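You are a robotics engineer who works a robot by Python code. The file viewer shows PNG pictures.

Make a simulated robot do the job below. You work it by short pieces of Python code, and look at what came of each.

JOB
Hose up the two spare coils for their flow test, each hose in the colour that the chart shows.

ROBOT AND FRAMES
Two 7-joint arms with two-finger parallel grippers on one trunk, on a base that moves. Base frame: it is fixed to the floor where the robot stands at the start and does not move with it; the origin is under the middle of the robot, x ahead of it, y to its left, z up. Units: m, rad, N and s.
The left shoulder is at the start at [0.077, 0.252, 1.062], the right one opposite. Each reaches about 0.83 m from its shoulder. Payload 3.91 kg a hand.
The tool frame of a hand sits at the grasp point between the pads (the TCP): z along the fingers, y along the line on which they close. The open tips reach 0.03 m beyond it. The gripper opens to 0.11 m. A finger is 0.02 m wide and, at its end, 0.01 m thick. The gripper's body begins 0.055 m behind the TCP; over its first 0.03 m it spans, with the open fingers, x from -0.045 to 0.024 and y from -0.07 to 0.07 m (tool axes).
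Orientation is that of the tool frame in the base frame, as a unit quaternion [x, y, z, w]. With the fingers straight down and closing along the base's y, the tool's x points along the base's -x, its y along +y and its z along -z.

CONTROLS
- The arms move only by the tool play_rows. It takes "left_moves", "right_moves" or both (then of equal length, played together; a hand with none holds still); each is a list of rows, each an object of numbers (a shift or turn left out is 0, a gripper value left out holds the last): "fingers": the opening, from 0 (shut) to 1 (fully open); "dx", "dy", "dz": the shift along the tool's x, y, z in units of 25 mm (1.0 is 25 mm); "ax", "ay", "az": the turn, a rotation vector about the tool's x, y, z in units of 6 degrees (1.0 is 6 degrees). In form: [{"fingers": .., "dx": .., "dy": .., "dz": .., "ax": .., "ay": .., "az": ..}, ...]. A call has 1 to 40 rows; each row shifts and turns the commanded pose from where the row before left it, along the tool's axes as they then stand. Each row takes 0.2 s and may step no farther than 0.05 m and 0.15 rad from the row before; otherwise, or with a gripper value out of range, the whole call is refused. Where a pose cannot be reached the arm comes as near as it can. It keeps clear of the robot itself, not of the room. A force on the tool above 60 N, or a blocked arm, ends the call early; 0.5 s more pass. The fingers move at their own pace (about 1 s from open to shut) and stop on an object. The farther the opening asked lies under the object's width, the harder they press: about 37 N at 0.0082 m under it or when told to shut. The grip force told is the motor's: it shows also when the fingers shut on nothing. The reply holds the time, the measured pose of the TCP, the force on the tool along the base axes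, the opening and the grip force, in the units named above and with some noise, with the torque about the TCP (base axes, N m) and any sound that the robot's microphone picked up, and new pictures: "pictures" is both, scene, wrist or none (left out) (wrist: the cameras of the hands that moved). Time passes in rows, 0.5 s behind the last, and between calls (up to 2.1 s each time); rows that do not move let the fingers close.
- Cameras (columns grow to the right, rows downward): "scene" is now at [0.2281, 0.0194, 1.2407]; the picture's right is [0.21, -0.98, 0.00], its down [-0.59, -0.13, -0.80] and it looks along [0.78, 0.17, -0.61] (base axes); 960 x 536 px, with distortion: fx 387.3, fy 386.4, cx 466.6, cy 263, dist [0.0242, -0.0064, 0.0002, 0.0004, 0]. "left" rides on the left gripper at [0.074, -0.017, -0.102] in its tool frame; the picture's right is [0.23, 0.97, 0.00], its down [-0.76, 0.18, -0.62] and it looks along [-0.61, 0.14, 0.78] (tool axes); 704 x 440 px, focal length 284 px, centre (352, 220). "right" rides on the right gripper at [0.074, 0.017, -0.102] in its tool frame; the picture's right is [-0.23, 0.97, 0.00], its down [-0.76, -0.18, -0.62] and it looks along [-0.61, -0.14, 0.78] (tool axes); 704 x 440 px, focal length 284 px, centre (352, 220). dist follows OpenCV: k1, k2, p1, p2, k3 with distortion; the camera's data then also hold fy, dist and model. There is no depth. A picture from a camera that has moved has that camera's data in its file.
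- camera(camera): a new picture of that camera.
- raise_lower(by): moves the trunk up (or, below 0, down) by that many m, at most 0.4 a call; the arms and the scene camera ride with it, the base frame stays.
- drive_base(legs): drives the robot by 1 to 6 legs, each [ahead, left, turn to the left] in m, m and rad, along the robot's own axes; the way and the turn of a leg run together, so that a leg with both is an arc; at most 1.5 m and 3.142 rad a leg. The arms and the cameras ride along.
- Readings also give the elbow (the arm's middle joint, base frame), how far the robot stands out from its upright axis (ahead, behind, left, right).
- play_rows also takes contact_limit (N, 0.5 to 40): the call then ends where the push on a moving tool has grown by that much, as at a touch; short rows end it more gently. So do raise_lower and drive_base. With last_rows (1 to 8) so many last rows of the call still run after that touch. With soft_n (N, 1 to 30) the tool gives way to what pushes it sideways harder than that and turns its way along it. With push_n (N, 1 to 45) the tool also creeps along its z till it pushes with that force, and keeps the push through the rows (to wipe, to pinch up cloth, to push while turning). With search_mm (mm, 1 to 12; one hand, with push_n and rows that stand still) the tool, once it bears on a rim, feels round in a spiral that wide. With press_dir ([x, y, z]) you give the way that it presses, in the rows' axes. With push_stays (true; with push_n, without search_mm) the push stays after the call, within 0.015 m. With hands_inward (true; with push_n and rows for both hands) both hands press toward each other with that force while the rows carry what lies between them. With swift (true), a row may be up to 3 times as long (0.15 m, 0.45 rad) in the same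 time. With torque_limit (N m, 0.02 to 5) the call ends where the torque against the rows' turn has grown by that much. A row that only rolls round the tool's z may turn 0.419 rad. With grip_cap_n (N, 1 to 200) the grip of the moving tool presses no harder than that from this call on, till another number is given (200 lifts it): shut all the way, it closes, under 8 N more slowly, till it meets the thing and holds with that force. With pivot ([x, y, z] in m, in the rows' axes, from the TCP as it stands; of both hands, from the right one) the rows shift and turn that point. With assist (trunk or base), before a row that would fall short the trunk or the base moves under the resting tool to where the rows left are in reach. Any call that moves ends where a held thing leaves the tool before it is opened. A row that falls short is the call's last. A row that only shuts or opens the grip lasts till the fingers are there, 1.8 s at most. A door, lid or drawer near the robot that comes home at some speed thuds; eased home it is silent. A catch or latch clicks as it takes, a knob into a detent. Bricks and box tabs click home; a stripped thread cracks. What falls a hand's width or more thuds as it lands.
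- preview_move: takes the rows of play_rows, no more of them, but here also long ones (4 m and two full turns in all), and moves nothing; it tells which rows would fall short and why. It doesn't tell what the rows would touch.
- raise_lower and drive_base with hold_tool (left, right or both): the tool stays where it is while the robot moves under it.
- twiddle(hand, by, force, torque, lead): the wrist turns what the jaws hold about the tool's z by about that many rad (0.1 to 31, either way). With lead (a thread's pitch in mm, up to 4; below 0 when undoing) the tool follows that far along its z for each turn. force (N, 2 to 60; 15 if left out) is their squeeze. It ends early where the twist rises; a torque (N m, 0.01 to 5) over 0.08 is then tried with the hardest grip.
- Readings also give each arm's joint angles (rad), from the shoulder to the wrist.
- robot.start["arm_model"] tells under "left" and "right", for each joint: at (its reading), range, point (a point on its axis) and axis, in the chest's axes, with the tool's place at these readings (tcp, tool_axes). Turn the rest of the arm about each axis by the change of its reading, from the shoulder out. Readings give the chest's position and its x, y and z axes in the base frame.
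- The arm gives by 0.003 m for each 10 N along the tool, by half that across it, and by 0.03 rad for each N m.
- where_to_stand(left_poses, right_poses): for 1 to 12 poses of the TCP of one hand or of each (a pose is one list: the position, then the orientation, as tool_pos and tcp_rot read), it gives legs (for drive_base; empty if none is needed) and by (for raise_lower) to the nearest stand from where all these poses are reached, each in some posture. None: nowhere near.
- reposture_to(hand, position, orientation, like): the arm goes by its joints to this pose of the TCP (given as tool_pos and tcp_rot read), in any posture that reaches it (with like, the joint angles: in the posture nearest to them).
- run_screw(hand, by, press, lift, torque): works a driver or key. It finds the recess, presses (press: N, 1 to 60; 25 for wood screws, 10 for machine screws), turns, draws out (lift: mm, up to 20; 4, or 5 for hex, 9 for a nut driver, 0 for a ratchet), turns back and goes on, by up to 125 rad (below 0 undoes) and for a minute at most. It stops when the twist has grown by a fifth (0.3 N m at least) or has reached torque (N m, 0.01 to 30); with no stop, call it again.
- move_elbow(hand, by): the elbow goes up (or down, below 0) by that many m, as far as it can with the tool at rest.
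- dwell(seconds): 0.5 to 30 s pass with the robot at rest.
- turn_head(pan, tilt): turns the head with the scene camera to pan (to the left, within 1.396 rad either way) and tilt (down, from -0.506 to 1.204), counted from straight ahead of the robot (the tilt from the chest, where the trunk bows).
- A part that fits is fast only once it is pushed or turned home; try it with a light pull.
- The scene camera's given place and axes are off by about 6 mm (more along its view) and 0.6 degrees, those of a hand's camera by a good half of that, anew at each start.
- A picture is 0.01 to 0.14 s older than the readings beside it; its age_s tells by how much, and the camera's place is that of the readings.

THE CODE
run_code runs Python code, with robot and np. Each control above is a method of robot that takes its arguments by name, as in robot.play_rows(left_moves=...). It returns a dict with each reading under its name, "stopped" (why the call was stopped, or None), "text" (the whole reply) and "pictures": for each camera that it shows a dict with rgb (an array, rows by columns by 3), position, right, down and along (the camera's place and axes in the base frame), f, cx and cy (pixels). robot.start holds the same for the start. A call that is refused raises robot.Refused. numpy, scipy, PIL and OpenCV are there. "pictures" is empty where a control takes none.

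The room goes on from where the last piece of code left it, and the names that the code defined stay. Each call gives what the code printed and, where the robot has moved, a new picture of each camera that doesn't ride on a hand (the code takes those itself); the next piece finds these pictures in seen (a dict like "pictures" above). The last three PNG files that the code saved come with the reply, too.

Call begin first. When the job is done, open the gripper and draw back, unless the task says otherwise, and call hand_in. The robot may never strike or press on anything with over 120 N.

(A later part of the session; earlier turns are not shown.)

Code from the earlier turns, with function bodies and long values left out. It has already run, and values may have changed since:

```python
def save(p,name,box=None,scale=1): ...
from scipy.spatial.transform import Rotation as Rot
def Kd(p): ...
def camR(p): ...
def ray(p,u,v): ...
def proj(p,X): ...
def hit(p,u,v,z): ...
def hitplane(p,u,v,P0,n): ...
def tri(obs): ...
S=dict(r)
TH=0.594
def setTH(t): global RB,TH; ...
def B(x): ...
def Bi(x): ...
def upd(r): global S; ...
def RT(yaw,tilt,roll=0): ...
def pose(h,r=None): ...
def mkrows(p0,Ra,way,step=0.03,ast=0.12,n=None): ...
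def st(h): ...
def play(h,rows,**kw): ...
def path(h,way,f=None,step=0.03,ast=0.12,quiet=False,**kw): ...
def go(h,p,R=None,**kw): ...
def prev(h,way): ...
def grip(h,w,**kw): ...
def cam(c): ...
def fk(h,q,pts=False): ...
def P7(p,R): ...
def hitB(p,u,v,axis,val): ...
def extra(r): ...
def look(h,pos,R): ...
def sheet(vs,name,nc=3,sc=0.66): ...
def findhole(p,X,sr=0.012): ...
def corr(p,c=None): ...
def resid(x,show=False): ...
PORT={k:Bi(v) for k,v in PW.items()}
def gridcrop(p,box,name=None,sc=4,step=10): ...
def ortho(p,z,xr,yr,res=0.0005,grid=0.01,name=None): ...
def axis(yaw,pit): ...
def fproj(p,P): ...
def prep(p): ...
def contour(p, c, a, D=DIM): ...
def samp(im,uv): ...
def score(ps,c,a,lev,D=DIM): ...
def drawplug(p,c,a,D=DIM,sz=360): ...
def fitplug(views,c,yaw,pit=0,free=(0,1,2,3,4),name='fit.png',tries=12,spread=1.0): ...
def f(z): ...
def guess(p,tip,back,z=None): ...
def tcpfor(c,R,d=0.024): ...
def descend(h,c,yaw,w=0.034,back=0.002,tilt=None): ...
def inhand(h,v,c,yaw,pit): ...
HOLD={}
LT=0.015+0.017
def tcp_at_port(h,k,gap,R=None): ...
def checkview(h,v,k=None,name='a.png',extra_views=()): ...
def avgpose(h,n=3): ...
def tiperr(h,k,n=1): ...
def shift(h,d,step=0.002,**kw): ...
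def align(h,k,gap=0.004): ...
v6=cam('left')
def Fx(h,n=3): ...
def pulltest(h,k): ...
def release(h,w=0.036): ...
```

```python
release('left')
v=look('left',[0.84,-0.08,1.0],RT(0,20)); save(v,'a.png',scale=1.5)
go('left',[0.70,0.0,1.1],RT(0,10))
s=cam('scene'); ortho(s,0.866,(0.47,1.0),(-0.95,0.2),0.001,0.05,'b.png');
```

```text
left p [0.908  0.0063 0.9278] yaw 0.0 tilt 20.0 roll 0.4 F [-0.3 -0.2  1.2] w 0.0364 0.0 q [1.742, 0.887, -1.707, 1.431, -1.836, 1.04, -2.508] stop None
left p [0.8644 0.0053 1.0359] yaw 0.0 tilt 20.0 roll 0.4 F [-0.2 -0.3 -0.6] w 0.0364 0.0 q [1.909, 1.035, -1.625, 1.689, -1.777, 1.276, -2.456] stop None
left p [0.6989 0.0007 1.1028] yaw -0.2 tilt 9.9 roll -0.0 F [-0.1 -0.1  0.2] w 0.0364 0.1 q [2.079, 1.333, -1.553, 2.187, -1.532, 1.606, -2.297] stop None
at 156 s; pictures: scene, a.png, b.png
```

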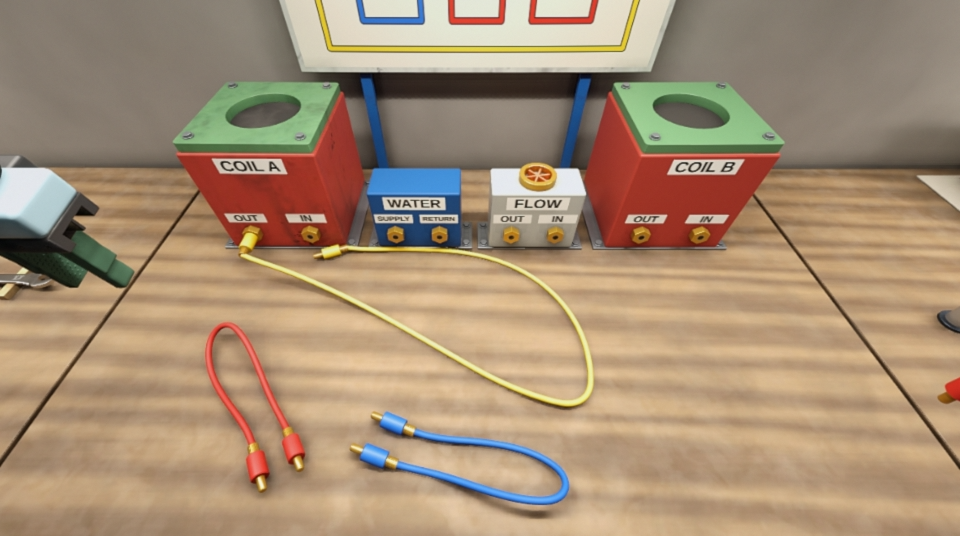

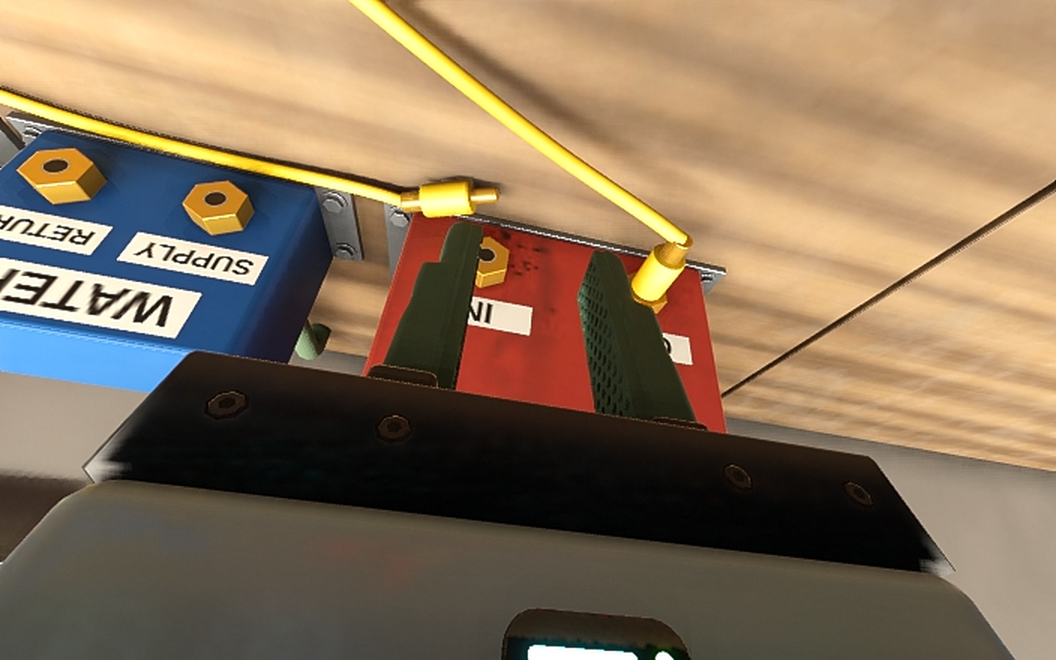

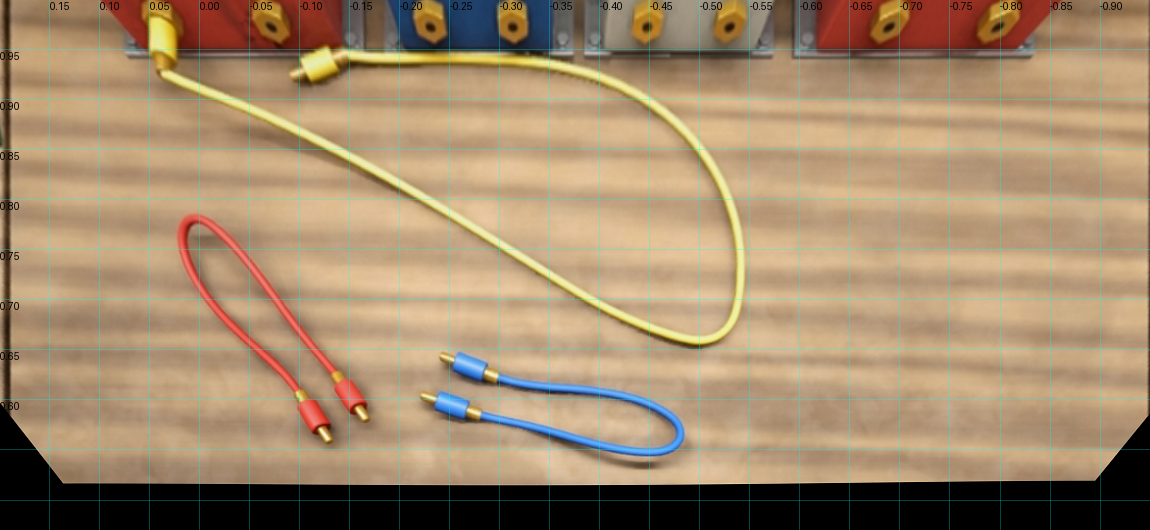

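```python
go('right',[0.70,-0.78,1.32],RT(-20,5),step=0.015)
r=upd(robot.turn_head(pan=-0.8,tilt=0.6)); a=r['pictures']['scene']; save(a,'a.png')
r=upd(robot.turn_head(pan=0,tilt=0.85))
```

```text
right p [ 0.6979 -0.7791  1.3198] yaw -20.1 tilt 5.1 roll -0.0 F [ 0.3 -0.3 -1. ] w 0.0183 36.4 q [2.836, 1.131, -1.915, 1.665, -1.18, 2.014, -2.241] stop None
at 161 s; pictures: scene, a.png
```

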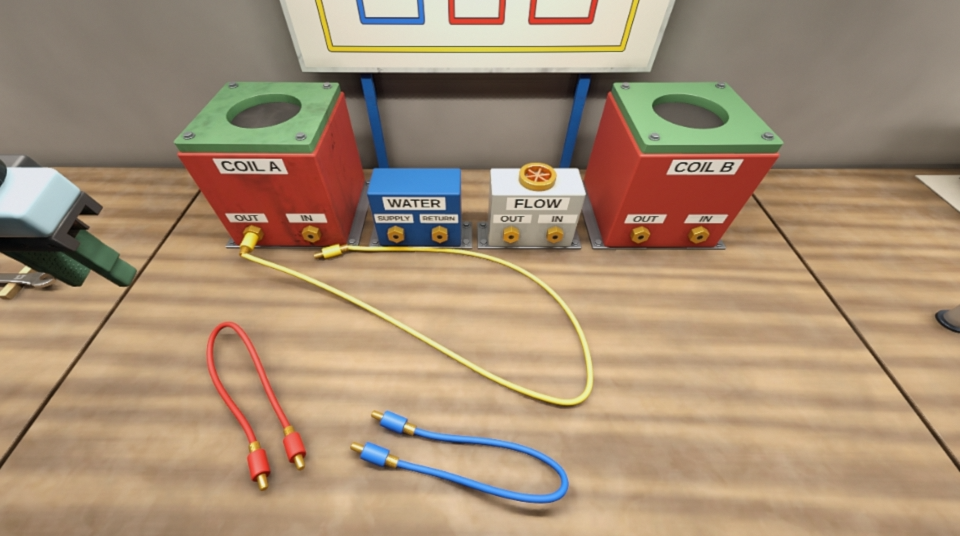

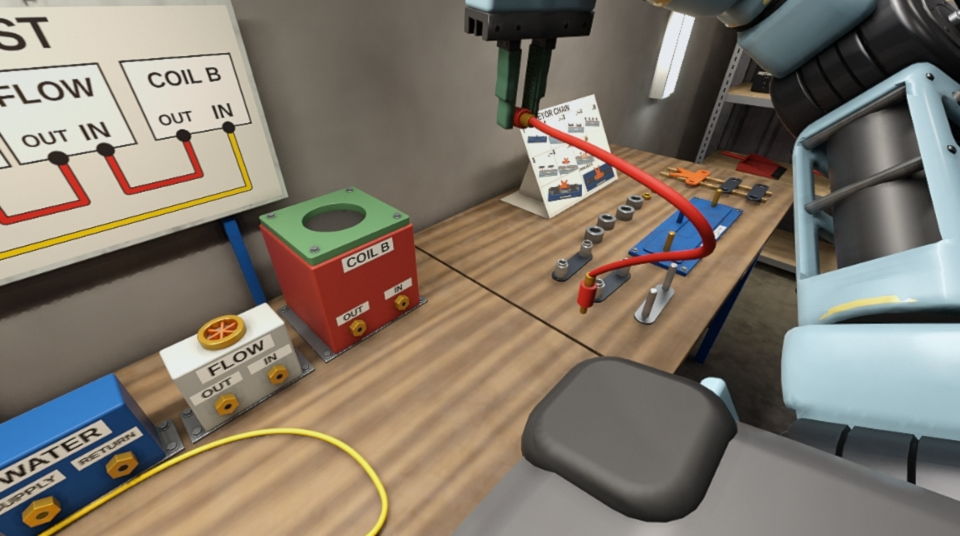

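```python
def base():
    x=S['robot x, y, heading']; return np.r_[Bi([x[0],x[1],0])[:2],x[2]-TH]
def driveto(xb,yb):
    b=base(); d=np.array([xb,yb])-b[:2]; c,s_=np.cos(b[2]),np.sin(b[2])
    r=upd(robot.drive_base(legs=[[float(c*d[0]+s_*d[1]),float(-s_*d[0]+c*d[1]),float(-b[2])]])); extra(r); print('base',base(),r['stopped'])
driveto(0.305,-0.61)
R=RT(28,5)
W=[([0.838,-0.508,1.08],R),([0.838,-0.508,0.96],R)]
prev('left',W); path('left',W,f=0.04); play('left',[{}]*2)
v=cam('left'); save(v,'a.png',scale=1.5)
ortho(v,0.8645,(0.76,0.94),(-0.6,-0.42),0.0003,0.01,'b.png');
```

```text
base [ 0.3076 -0.6097 -0.002 ] None
every row is in reach
left p [ 0.838  -0.509   0.9584] yaw 27.9 tilt 5.0 roll 0.2 F [-0.3 -0.4  0.1] w 0.0405 0.1 q [1.808, 0.393, -1.695, 1.494, -1.702, 1.428, -1.531] stop None
at 169 s; pictures: scene, a.png, b.png
```

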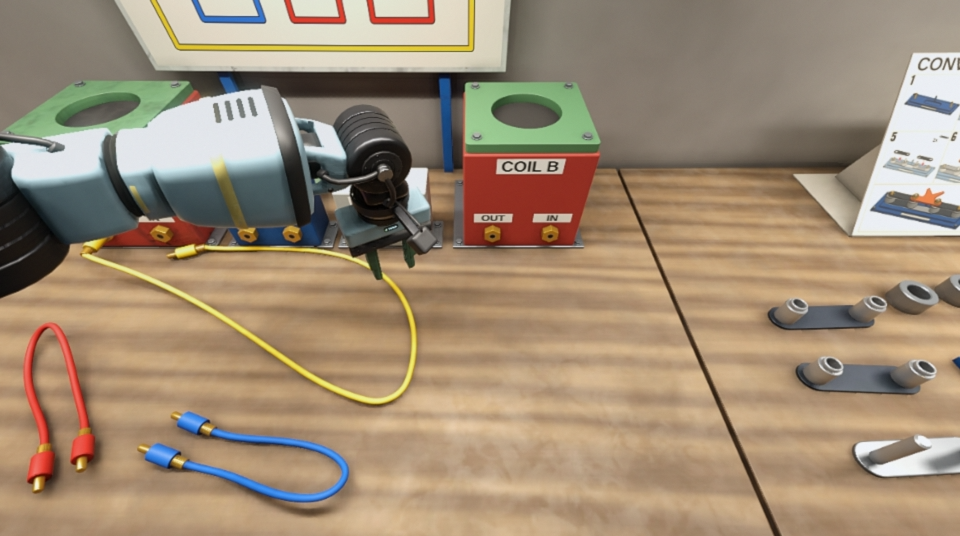

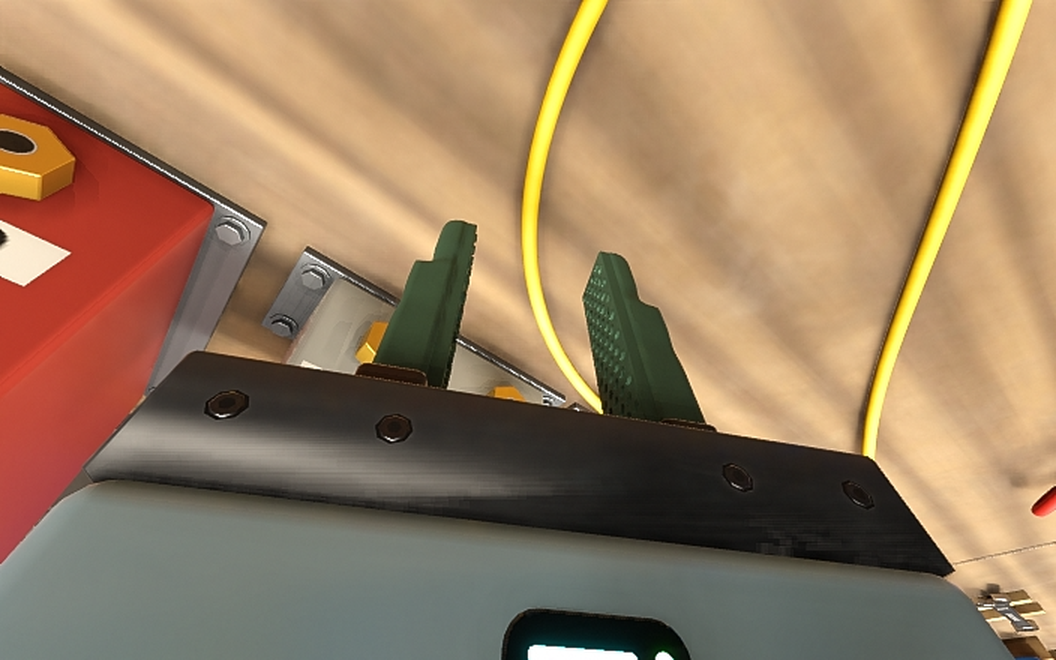

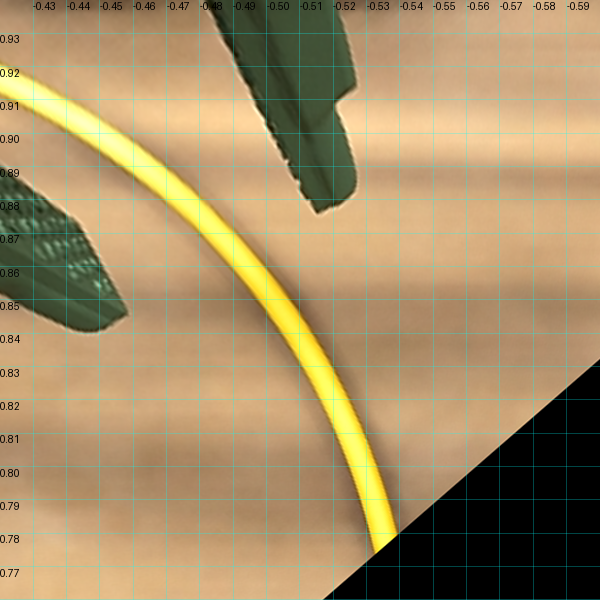

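```python
R=RT(31,0)
go('left',[0.838,-0.5105,0.91],R,f=0.03)
go('left',[0.838,-0.5105,0.886],R,step=0.002,contact_limit=3)
shift('left',[0,0,0.0008])
grip('left',0,grip_cap_n=15)
path('left',[([0.835,-0.52,0.91],R),([0.79,-0.60,0.94],RT(55,0))],step=0.01,ast=0.05)
```

```text
left p [ 0.8393 -0.5101  0.9098] yaw 31.3 tilt 0.2 roll -0.4 F [-0.2 -0.5 -0.2] w 0.0304 0.0 q [1.714, 0.368, -1.695, 1.386, -1.684, 1.365, -1.557] stop None
  >> stopped in row 12 (left hand): the force on the tool changed by as much as was asked; the commanded pose now lies on the row's line, as far along as the tool got
left p [ 0.837  -0.5118  0.8915] yaw 31.1 tilt 0.2 roll -0.1 F [-0.5 -0.   0. ] w 0.0304 0.1 q [1.693, 0.354, -1.731, 1.363, -1.688, 1.323, -1.56] stop stopped in row 12 (left hand): the force on the tool changed by as much as was asked; the commanded pose now lies on the row's line, as far along as the tool got
left p [ 0.8365 -0.5111  0.8903] yaw 30.8 tilt -0.4 roll 0.1 F [ 0.5  0.5 -0.6] w 0.0071 29.7 q [1.691, 0.353, -1.73, 1.354, -1.679, 1.328, -1.576] stop None
left p [ 0.7906 -0.6003  0.9398] yaw 54.9 tilt 0.7 roll -0.2 F [0.1 2.  0. ] w 0.0071 30.0 q [1.751, 0.204, -1.682, 1.466, -1.677, 1.431, -0.906] stop None
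at 178 s; pictures: scene
```

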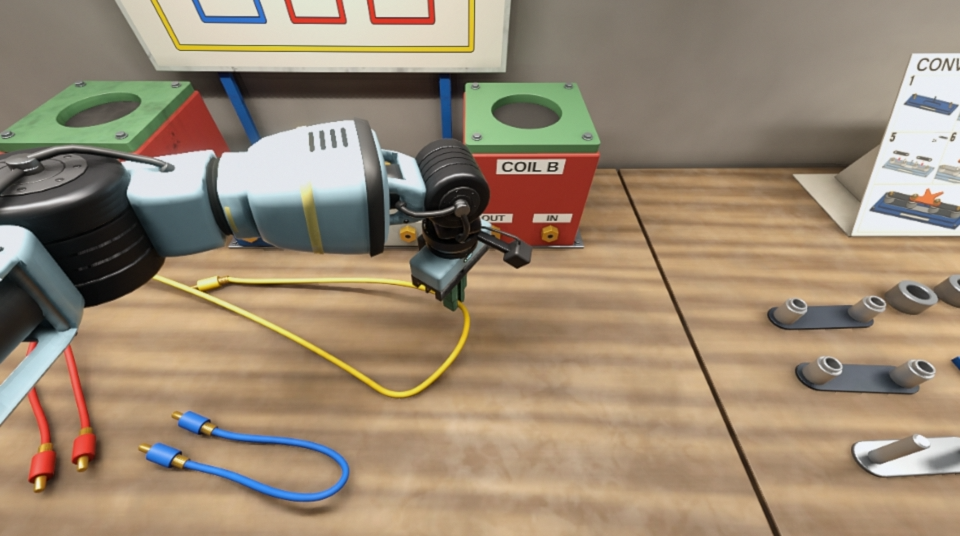

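```python
go('left',[0.795,-0.60,0.896],RT(48,0),step=0.008,ast=0.05)
grip('left',0.04,grip_cap_n=200)
go('left',[0.78,-0.58,1.05],RT(40,5))
go('left',[0.66,-0.15,1.15],RT(45,10))
s=cam('scene'); ortho(s,0.868,(0.47,1.0),(-0.95,0.2),0.001,0.05,'b.png');
```

```text
left p [ 0.7953 -0.5993  0.8962] yaw 48.2 tilt -0.5 roll 0.1 F [-0.   1.6 -0.1] w 0.0071 29.7 q [1.681, 0.188, -1.716, 1.393, -1.709, 1.363, -1.068] stop None
left p [ 0.7938 -0.5995  0.8965] yaw 48.2 tilt -0.5 roll 0.1 F [1.1 0.7 0.6] w 0.0402 0.3 q [1.681, 0.187, -1.716, 1.389, -1.709, 1.365, -1.068] stop None
left p [ 0.7798 -0.5808  1.0503] yaw 40.0 tilt 5.2 roll -0.1 F [0.5 0.4 0.8] w 0.0402 0.2 q [1.937, 0.271, -1.599, 1.627, -1.583, 1.6, -1.089] stop None
left p [ 0.6626 -0.149   1.1495] yaw 44.8 tilt 9.9 roll 0.1 F [0.2 0.7 0.3] w 0.0402 0.2 q [2.147, 1.52, -1.471, 2.108, -1.532, 1.859, -1.789] stop None
at 186 s; pictures: scene, b.png
```

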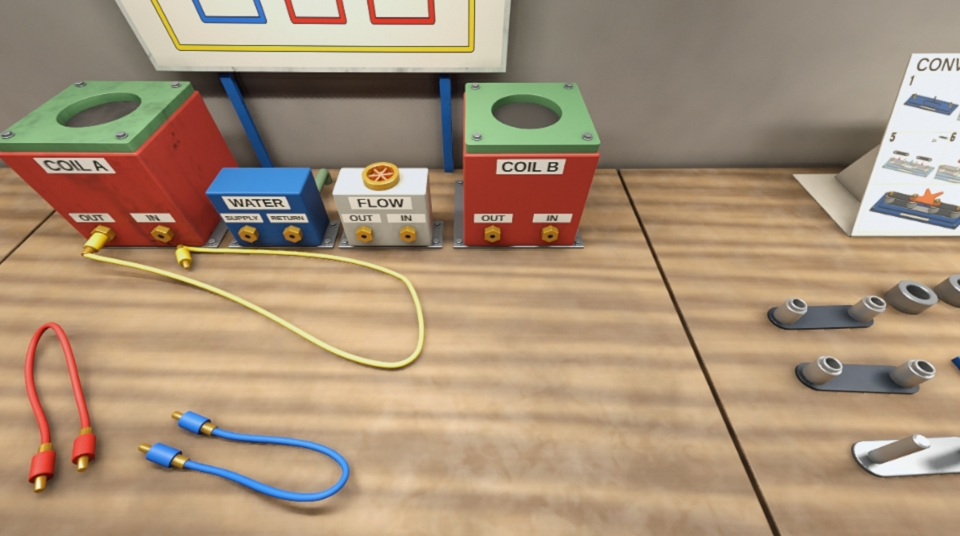

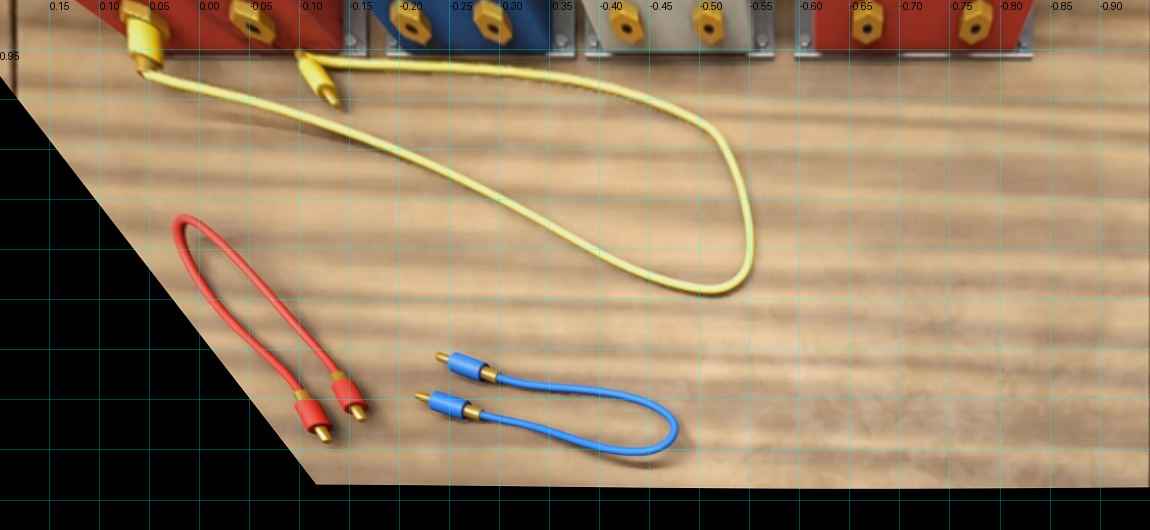

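```python
R=RT(0,20)
go('right',[0.84,-0.85,1.20],R,step=0.015,ast=0.06); play('right',[{}]*5)
a=cam('scene')
go('right',[0.84,-0.85,1.12],R,step=0.01); play('right',[{}]*3)
b=cam('scene'); sheet([a,b],'a.png',1,1)
```

```text
right p [ 0.8424 -0.8505  1.1989] yaw 0.1 tilt 19.9 roll 0.2 F [-0.   0.5 -1.1] w 0.0183 37.6 q [2.449, 0.763, -1.901, 1.717, -1.419, 1.388, -2.231] stop None
right p [ 0.8374 -0.8492  1.1196] yaw -0.1 tilt 20.0 roll -0.3 F [ 0.  -0.1 -0.9] w 0.0183 36.5 q [2.316, 0.792, -1.963, 1.82, -1.567, 1.257, -2.131] stop None
at 194 s; pictures: scene, a.png
```

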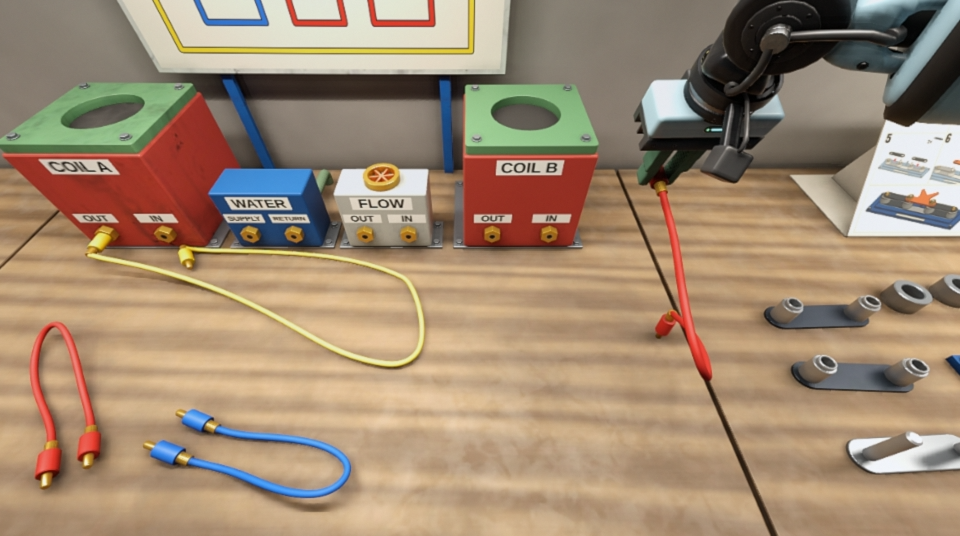

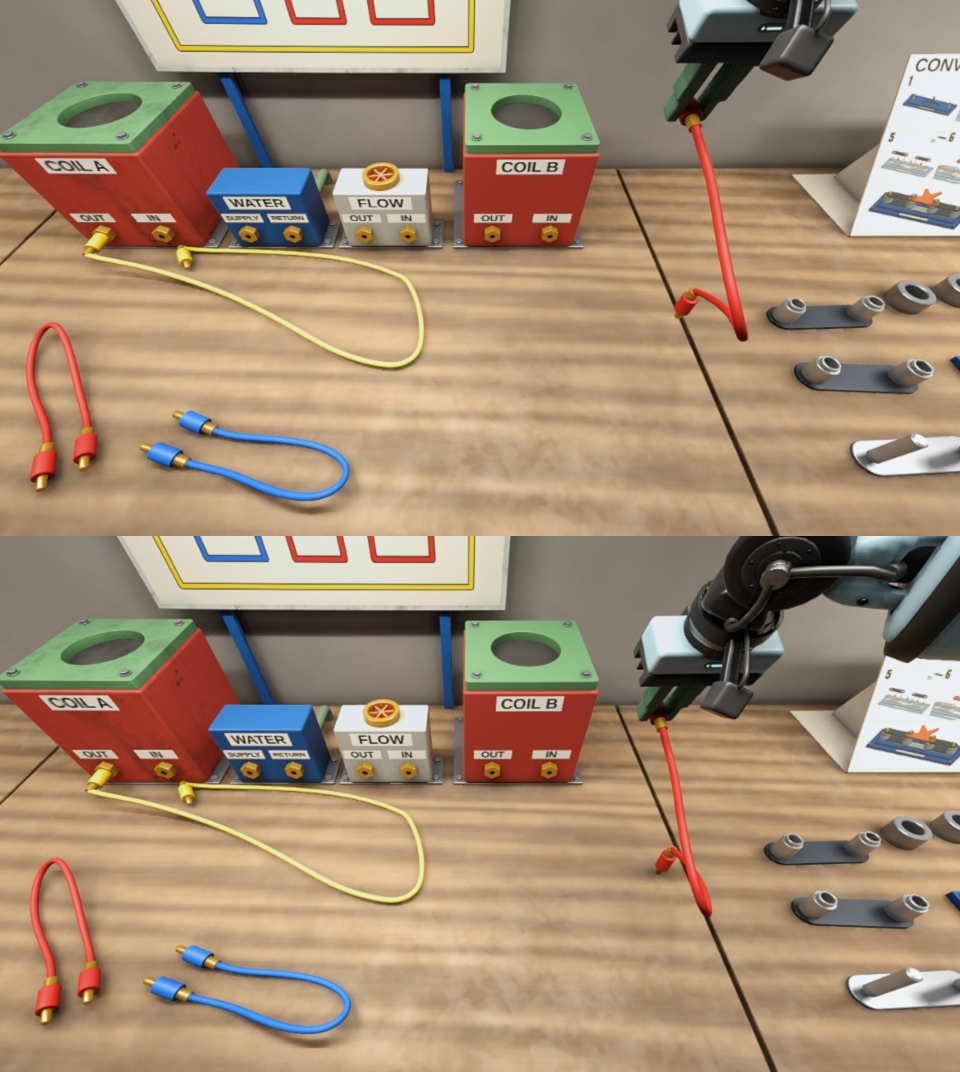

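```python
go('right',[0.835,-0.85,1.085],R,step=0.008)
a=cam('scene')
go('right',[0.79,-0.84,1.04],R,step=0.008)
b=cam('scene')
go('right',[0.79,-0.81,0.96],R,step=0.008)
sheet([a,b],'a.png',1,1)
```

```text
right p [ 0.836  -0.851   1.0842] yaw 0.0 tilt 20.1 roll -0.3 F [ 0.3 -0.7 -0.2] w 0.0183 36.9 q [2.258, 0.801, -1.986, 1.85, -1.637, 1.208, -2.091] stop None
right p [ 0.7897 -0.8374  1.0401] yaw -0.1 tilt 20.0 roll 0.2 F [ 0.3 -0.6 -1.7] w 0.0183 37.2 q [2.239, 0.845, -2.046, 2.046, -1.768, 1.159, -1.904] stop None
right p [ 0.7898 -0.8115  0.9594] yaw -0.1 tilt 20.0 roll 0.2 F [ 0.5  0.  -1.4] w 0.0183 37.3 q [2.073, 0.731, -2.101, 2.0, -1.957, 1.063, -1.744] stop None
at 201 s; pictures: scene, a.png
```

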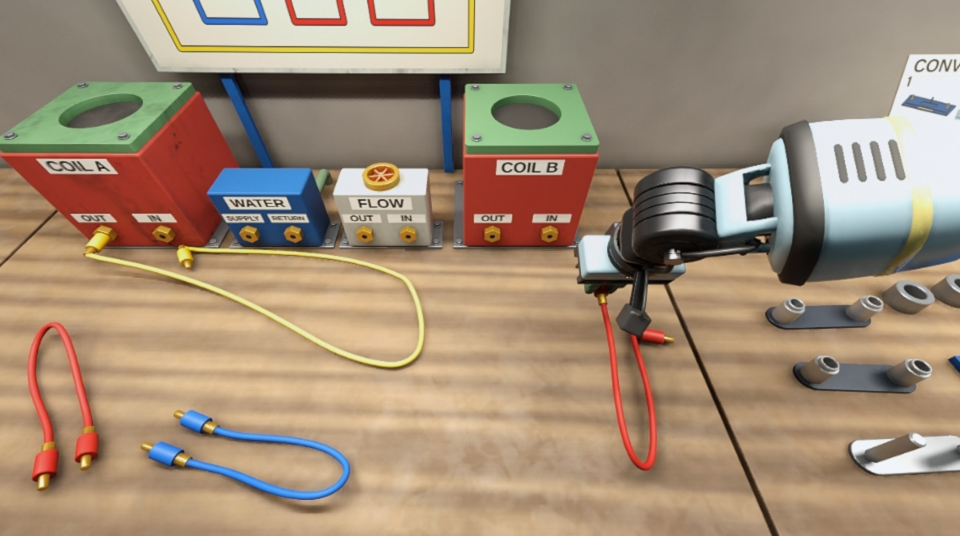

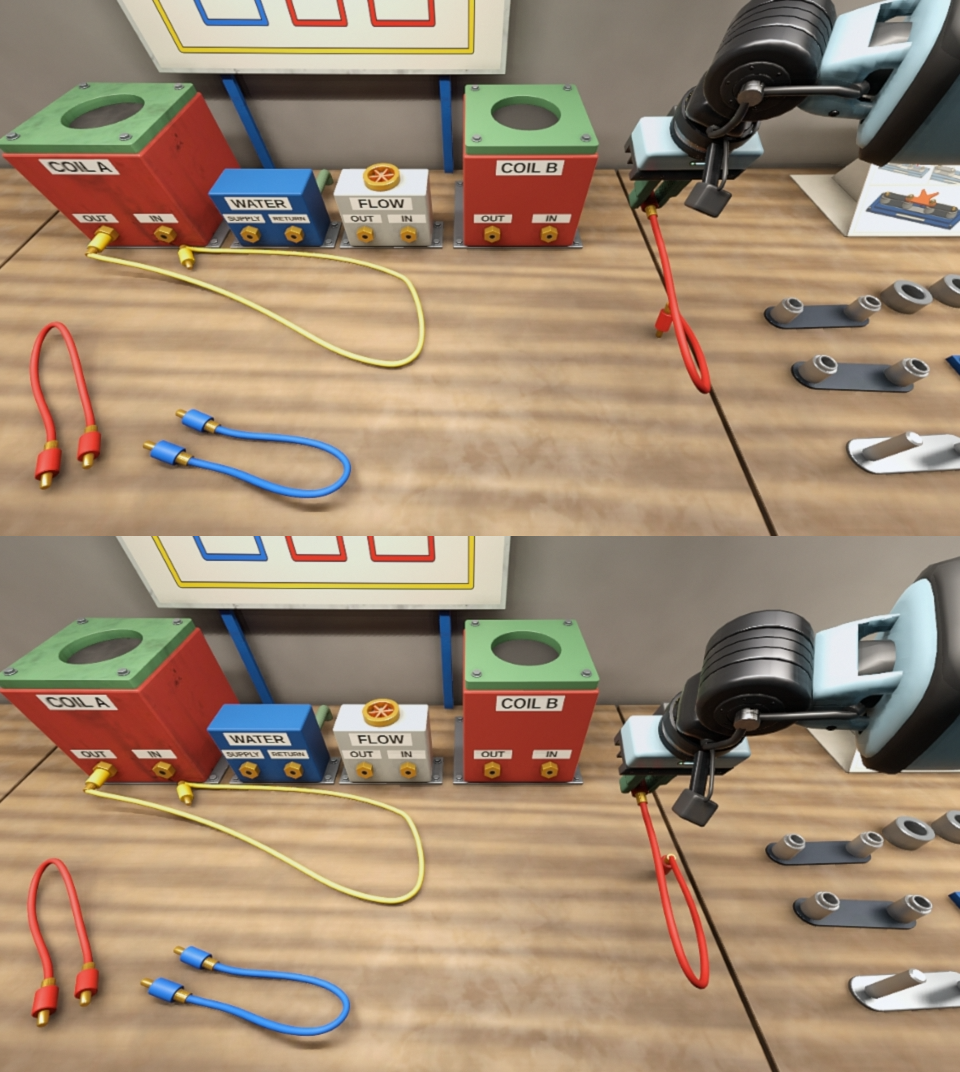

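```python
go('right',[0.775,-0.81,0.90],R,step=0.008)
go('right',[0.775,-0.81,0.888],R,step=0.002,contact_limit=3)
grip('right',0.032)
go('right',[0.765,-0.81,1.02],R,step=0.015)
go('right',[0.70,-0.95,1.12],RT(0,10))
s=cam('scene'); ortho(s,0.868,(0.47,1.0),(-1.05,0.1),0.001,0.05,'b.png');
```

```text
right p [ 0.7747 -0.809   0.8978] yaw 0.0 tilt 20.1 roll -0.5 F [-0.1 -0.4 -0.7] w 0.0183 36.9 q [1.939, 0.705, -2.138, 1.99, -2.131, 1.026, -1.635] stop None
  >> stopped in row 5 (right hand): the force on the tool changed by as much as was asked; the commanded pose now lies on the row's line, as far along as the tool got
right p [ 0.7749 -0.8098  0.8926] yaw 0.0 tilt 20.0 roll 0.2 F [-0.6 -0.7 -0.1] w 0.0183 36.7 q [1.925, 0.71, -2.14, 1.983, -2.143, 1.009, -1.637] stop stopped in row 5 (right hand): the force on the tool changed by as much as was asked; the commanded pose now lies on the row's line, as far along as the tool got
right p [ 0.7748 -0.8099  0.8926] yaw 0.0 tilt 20.0 roll 0.2 F [-0.6  1.  -0.4] w 0.0323 0.0 q [1.925, 0.71, -2.14, 1.983, -2.143, 1.011, -1.637] stop None
right p [ 0.7649 -0.81    1.0211] yaw 0.0 tilt 20.0 roll 0.2 F [-0.2 -0.2  0.4] w 0.0323 0.0 q [2.182, 0.798, -2.03, 2.126, -1.85, 1.176, -1.754] stop None
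right p [ 0.7001 -0.9505  1.1199] yaw 0.4 tilt 10.1 roll -0.3 F [ 0.1 -0.3  0.4] w 0.0323 0.1 q [2.435, 1.258, -1.957, 2.178, -1.466, 1.511, -2.255] stop None
at 209 s; pictures: scene, b.png
```

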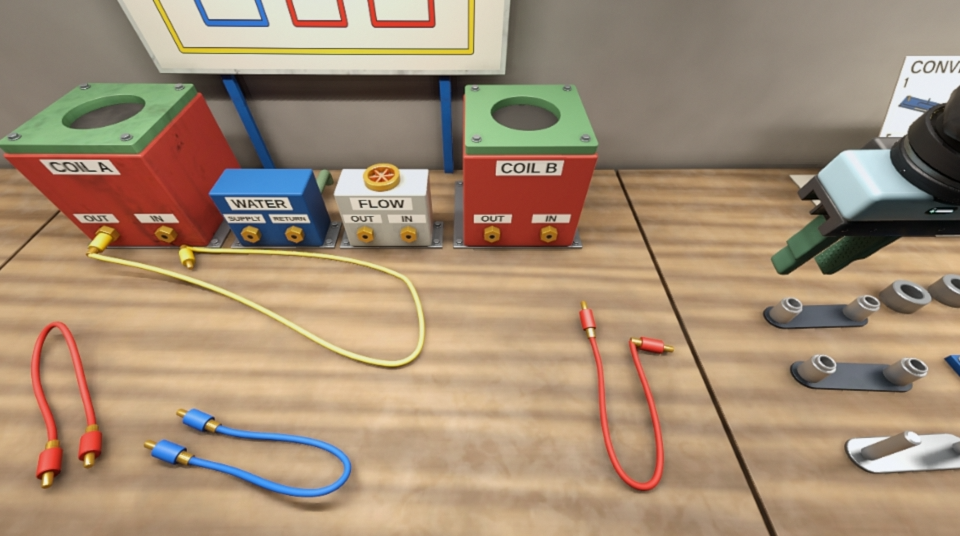

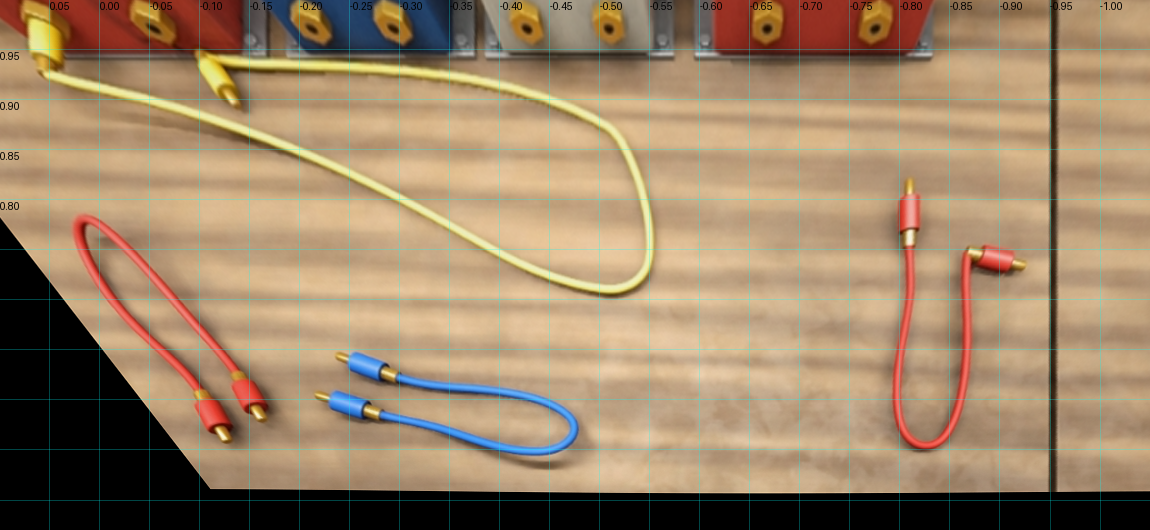

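```python
go('right',[0.72,-0.80,1.12],RT(20,15))
driveto(0.305,-0.40)
R=RT(50,25); c=np.array([0.879,-0.492,0.8645])
W=[(tcpfor(c,R,0.03)+[-0.02,0,0.14],R),(tcpfor(c,R,0.03)+[-0.005,0,0.06],R)]
prev('right',W); path('right',W,f=0.035); play('right',[{}]*2)
v=cam('right'); save(v,'a.png',scale=1.5)
ortho(v,0.8645,(0.78,0.96),(-0.58,-0.40),0.0003,0.01,'b.png');
```

```text
right p [ 0.7201 -0.801   1.12  ] yaw 19.8 tilt 14.9 roll 0.1 F [-0.4 -0.4  0. ] w 0.0323 0.0 q [2.382, 0.866, -1.904, 2.189, -1.457, 1.29, -2.199] stop None
base [ 0.3051 -0.4014  0.006 ] None
every row is in reach
right p [ 0.8657 -0.5     0.9543] yaw 49.8 tilt 24.9 roll -0.2 F [-0.2  0.5 -0.4] w 0.035 0.0 q [1.904, 0.527, -1.927, 1.576, -1.628, 0.813, -2.922] stop None
at 217 s; pictures: scene, a.png, b.png
```

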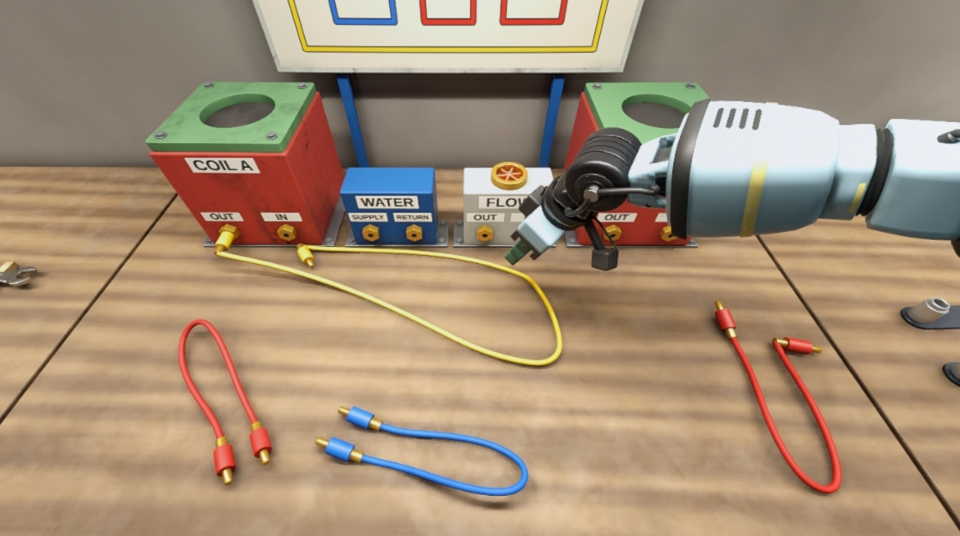

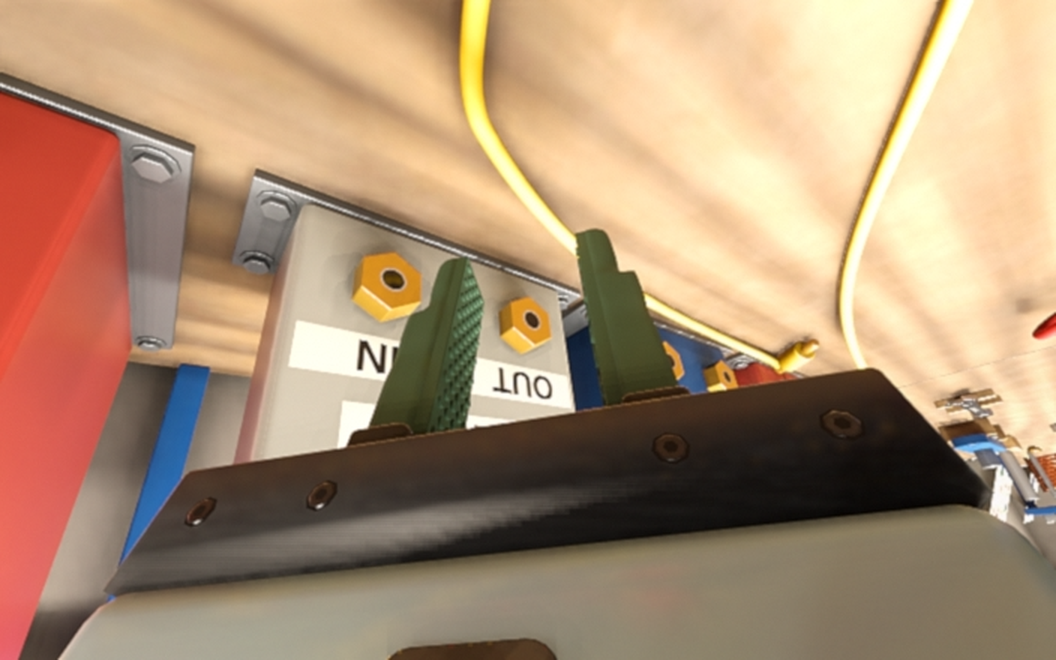

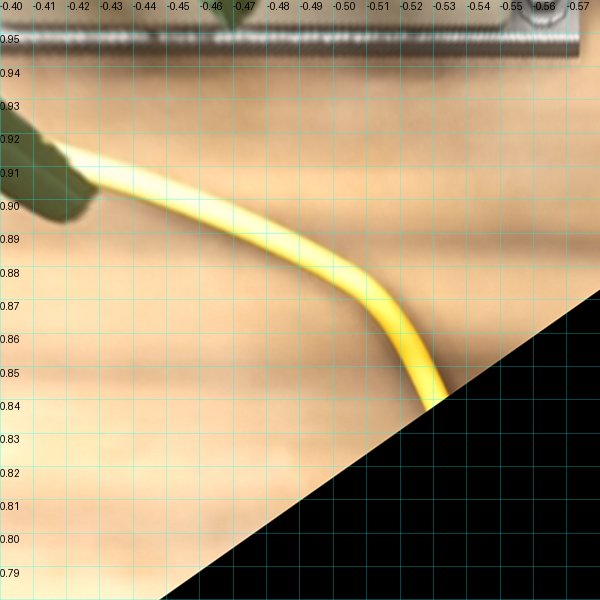

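```python
c=np.array([0.882,-0.493,0.8645]); t=tcpfor(c,R,0.0285); t[2]=0.892
go('right',t+[0,0,0.015],R,f=0.028,step=0.01)
go('right',t+[0,0,-0.006],R,step=0.002,contact_limit=3)
shift('right',[0,0,0.0005])
grip('right',0.002)
W=[(t+[-0.01,-0.01,0.015],R),([0.78,-0.60,0.915],RT(45,22)),([0.71,-0.655,0.915],RT(42,20))]
prev('right',W)
path('right',W,step=0.01,ast=0.05)
```

```text
right p [ 0.874  -0.5005  0.9065] yaw 50.3 tilt 25.1 roll 0.1 F [-0.5  0.6  0.5] w 0.0278 0.0 q [1.81, 0.494, -1.939, 1.485, -1.658, 0.747, -2.969] stop None
  >> stopped in row 10 (right hand): the force on the tool changed by as much as was asked; the commanded pose now lies on the row's line, as far along as the tool got
right p [ 0.8727 -0.5021  0.8915] yaw 50.2 tilt 25.1 roll 0.1 F [ 0.3 -0.1  0.4] w 0.0278 0.0 q [1.784, 0.489, -1.944, 1.471, -1.676, 0.726, -2.969] stop stopped in row 10 (right hand): the force on the tool changed by as much as was asked; the commanded pose now lies on the row's line, as far along as the tool got
right p [ 0.8734 -0.502   0.8908] yaw 50.4 tilt 25.0 roll 0.1 F [0.3 0.1 0.7] w 0.0074 36.6 q [1.782, 0.489, -1.943, 1.466, -1.67, 0.726, -2.978] stop None
every row is in reach
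right p [ 0.7088 -0.6548  0.9168] yaw 41.9 tilt 20.2 roll 0.1 F [ 0.9  2.5 -0.6] w 0.0074 37.0 q [1.916, 1.112, -2.073, 2.189, -1.991, 0.871, -2.663] stop None
at 228 s; pictures: scene
```

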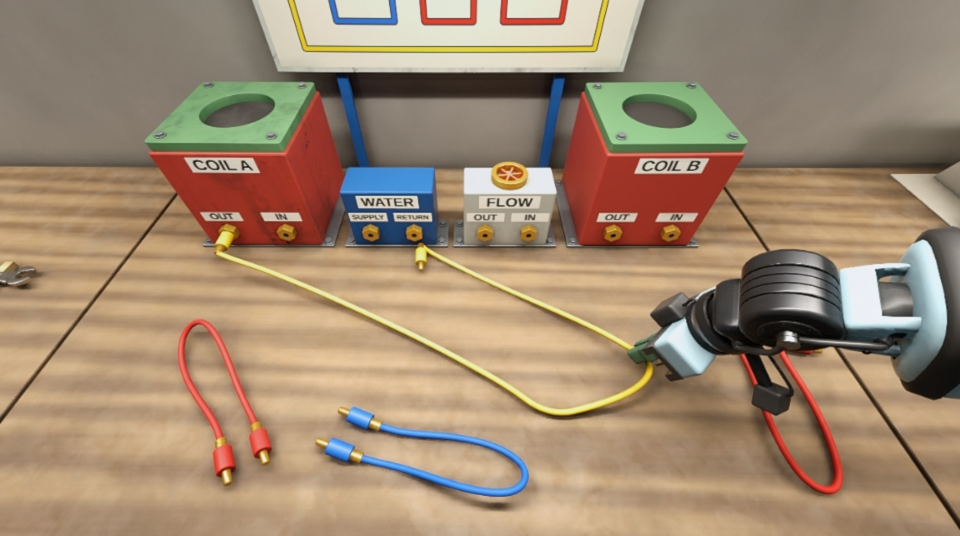

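```python
W=[([0.675,-0.645,0.915],RT(58,20))]
prev('right',W)
path('right',W,step=0.006,ast=0.03)
```

```text
every row is in reach
right p [ 0.676  -0.6458  0.9149] yaw 57.6 tilt 19.9 roll -0.1 F [ 0.9  3.  -0.7] w 0.0074 37.1 q [1.916, 1.14, -2.115, 2.243, -1.936, 0.836, -2.953] stop None
at 230 s; pictures: scene
```

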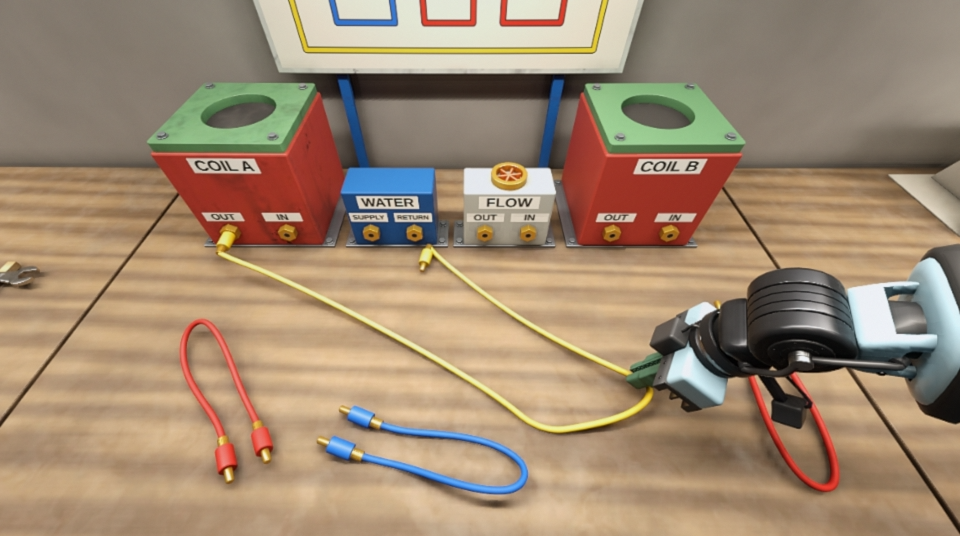

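```python
W=[([0.64,-0.61,1.0],RT(55,22)),([0.62,-0.59,1.08],RT(50,25))]
prev('right',W)
path('right',W,step=0.008,ast=0.03)
```

```text
right hand would fall short: row 3, 4 (row 3: joint 4 at its end (1 is at the shoulder); short by 0.022 m and 0.035 rad; the last pose is in reach with the trunk moved by -0.15 m; with assist the robot looks for a place from which the rows are in reach)
  >> right hand out of reach, approached as far as the arm can: row 16 (row 16: joint 4 at its end (1 is at the shoulder); short by 0.006 m and 0.0 rad)
right p [ 0.6364 -0.6058  1.0159] yaw 54.5 tilt 22.6 roll 0.1 F [0.1 1.6 0.1] w 0.0074 37.2 q [2.089, 1.178, -1.97, 2.501, -1.813, 1.026, -2.721] stop None
at 234 s; pictures: scene
```

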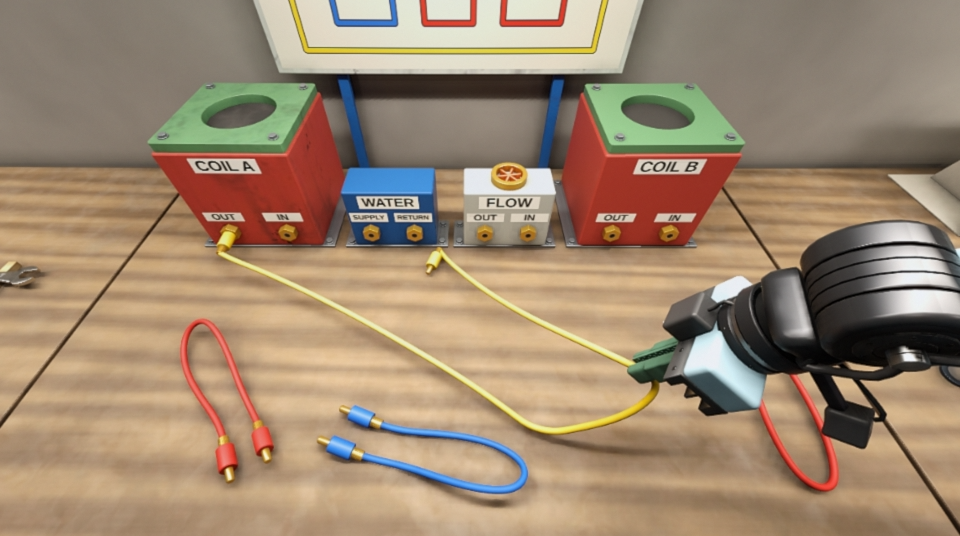

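```python
W=[([0.67,-0.60,1.08],RT(50,15)),([0.68,-0.59,1.17],RT(48,8))]
prev('right',W)
path('right',W,step=0.008,ast=0.03)
```

```text
every row is in reach
right p [ 0.6815 -0.589   1.1701] yaw 47.8 tilt 7.8 roll -0.1 F [-0.3  2.1 -1.3] w 0.0074 37.2 q [2.435, 0.878, -1.777, 2.159, -1.189, 1.45, -2.728] stop None
at 240 s; pictures: scene
```

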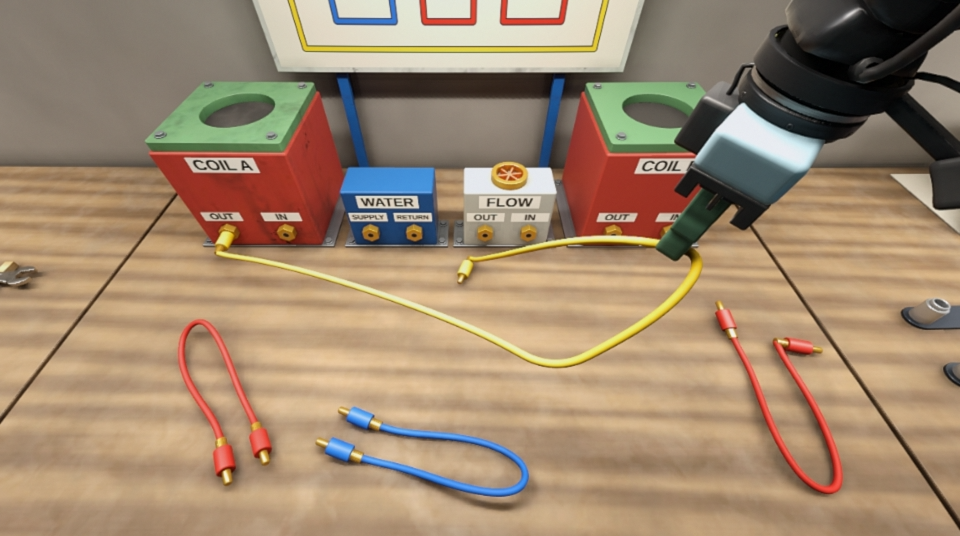

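```python
W=[([0.66,-0.57,1.26],RT(52,5))]
prev('right',W)
path('right',W,step=0.008,ast=0.03); play('right',[{}]*5)
a=cam('scene'); b=look('left',[0.70,-0.10,1.05],RT(-50,20)); save(b,'a.png',scale=1.5)
```

```text
every row is in reach
right p [ 0.6602 -0.5703  1.2587] yaw 52.0 tilt 5.1 roll 0.1 F [ 2.3  2.7 -1.7] w 0.0074 36.9 q [2.566, 0.775, -1.67, 2.021, -0.967, 1.627, -2.786] stop None
  >> left hand out of reach, approached as far as the arm can: row 14 (row 14: joint 7 at its end (1 is at the shoulder); short by 0.012 m and 0.122 rad)
at 247 s; pictures: scene, a.png
```

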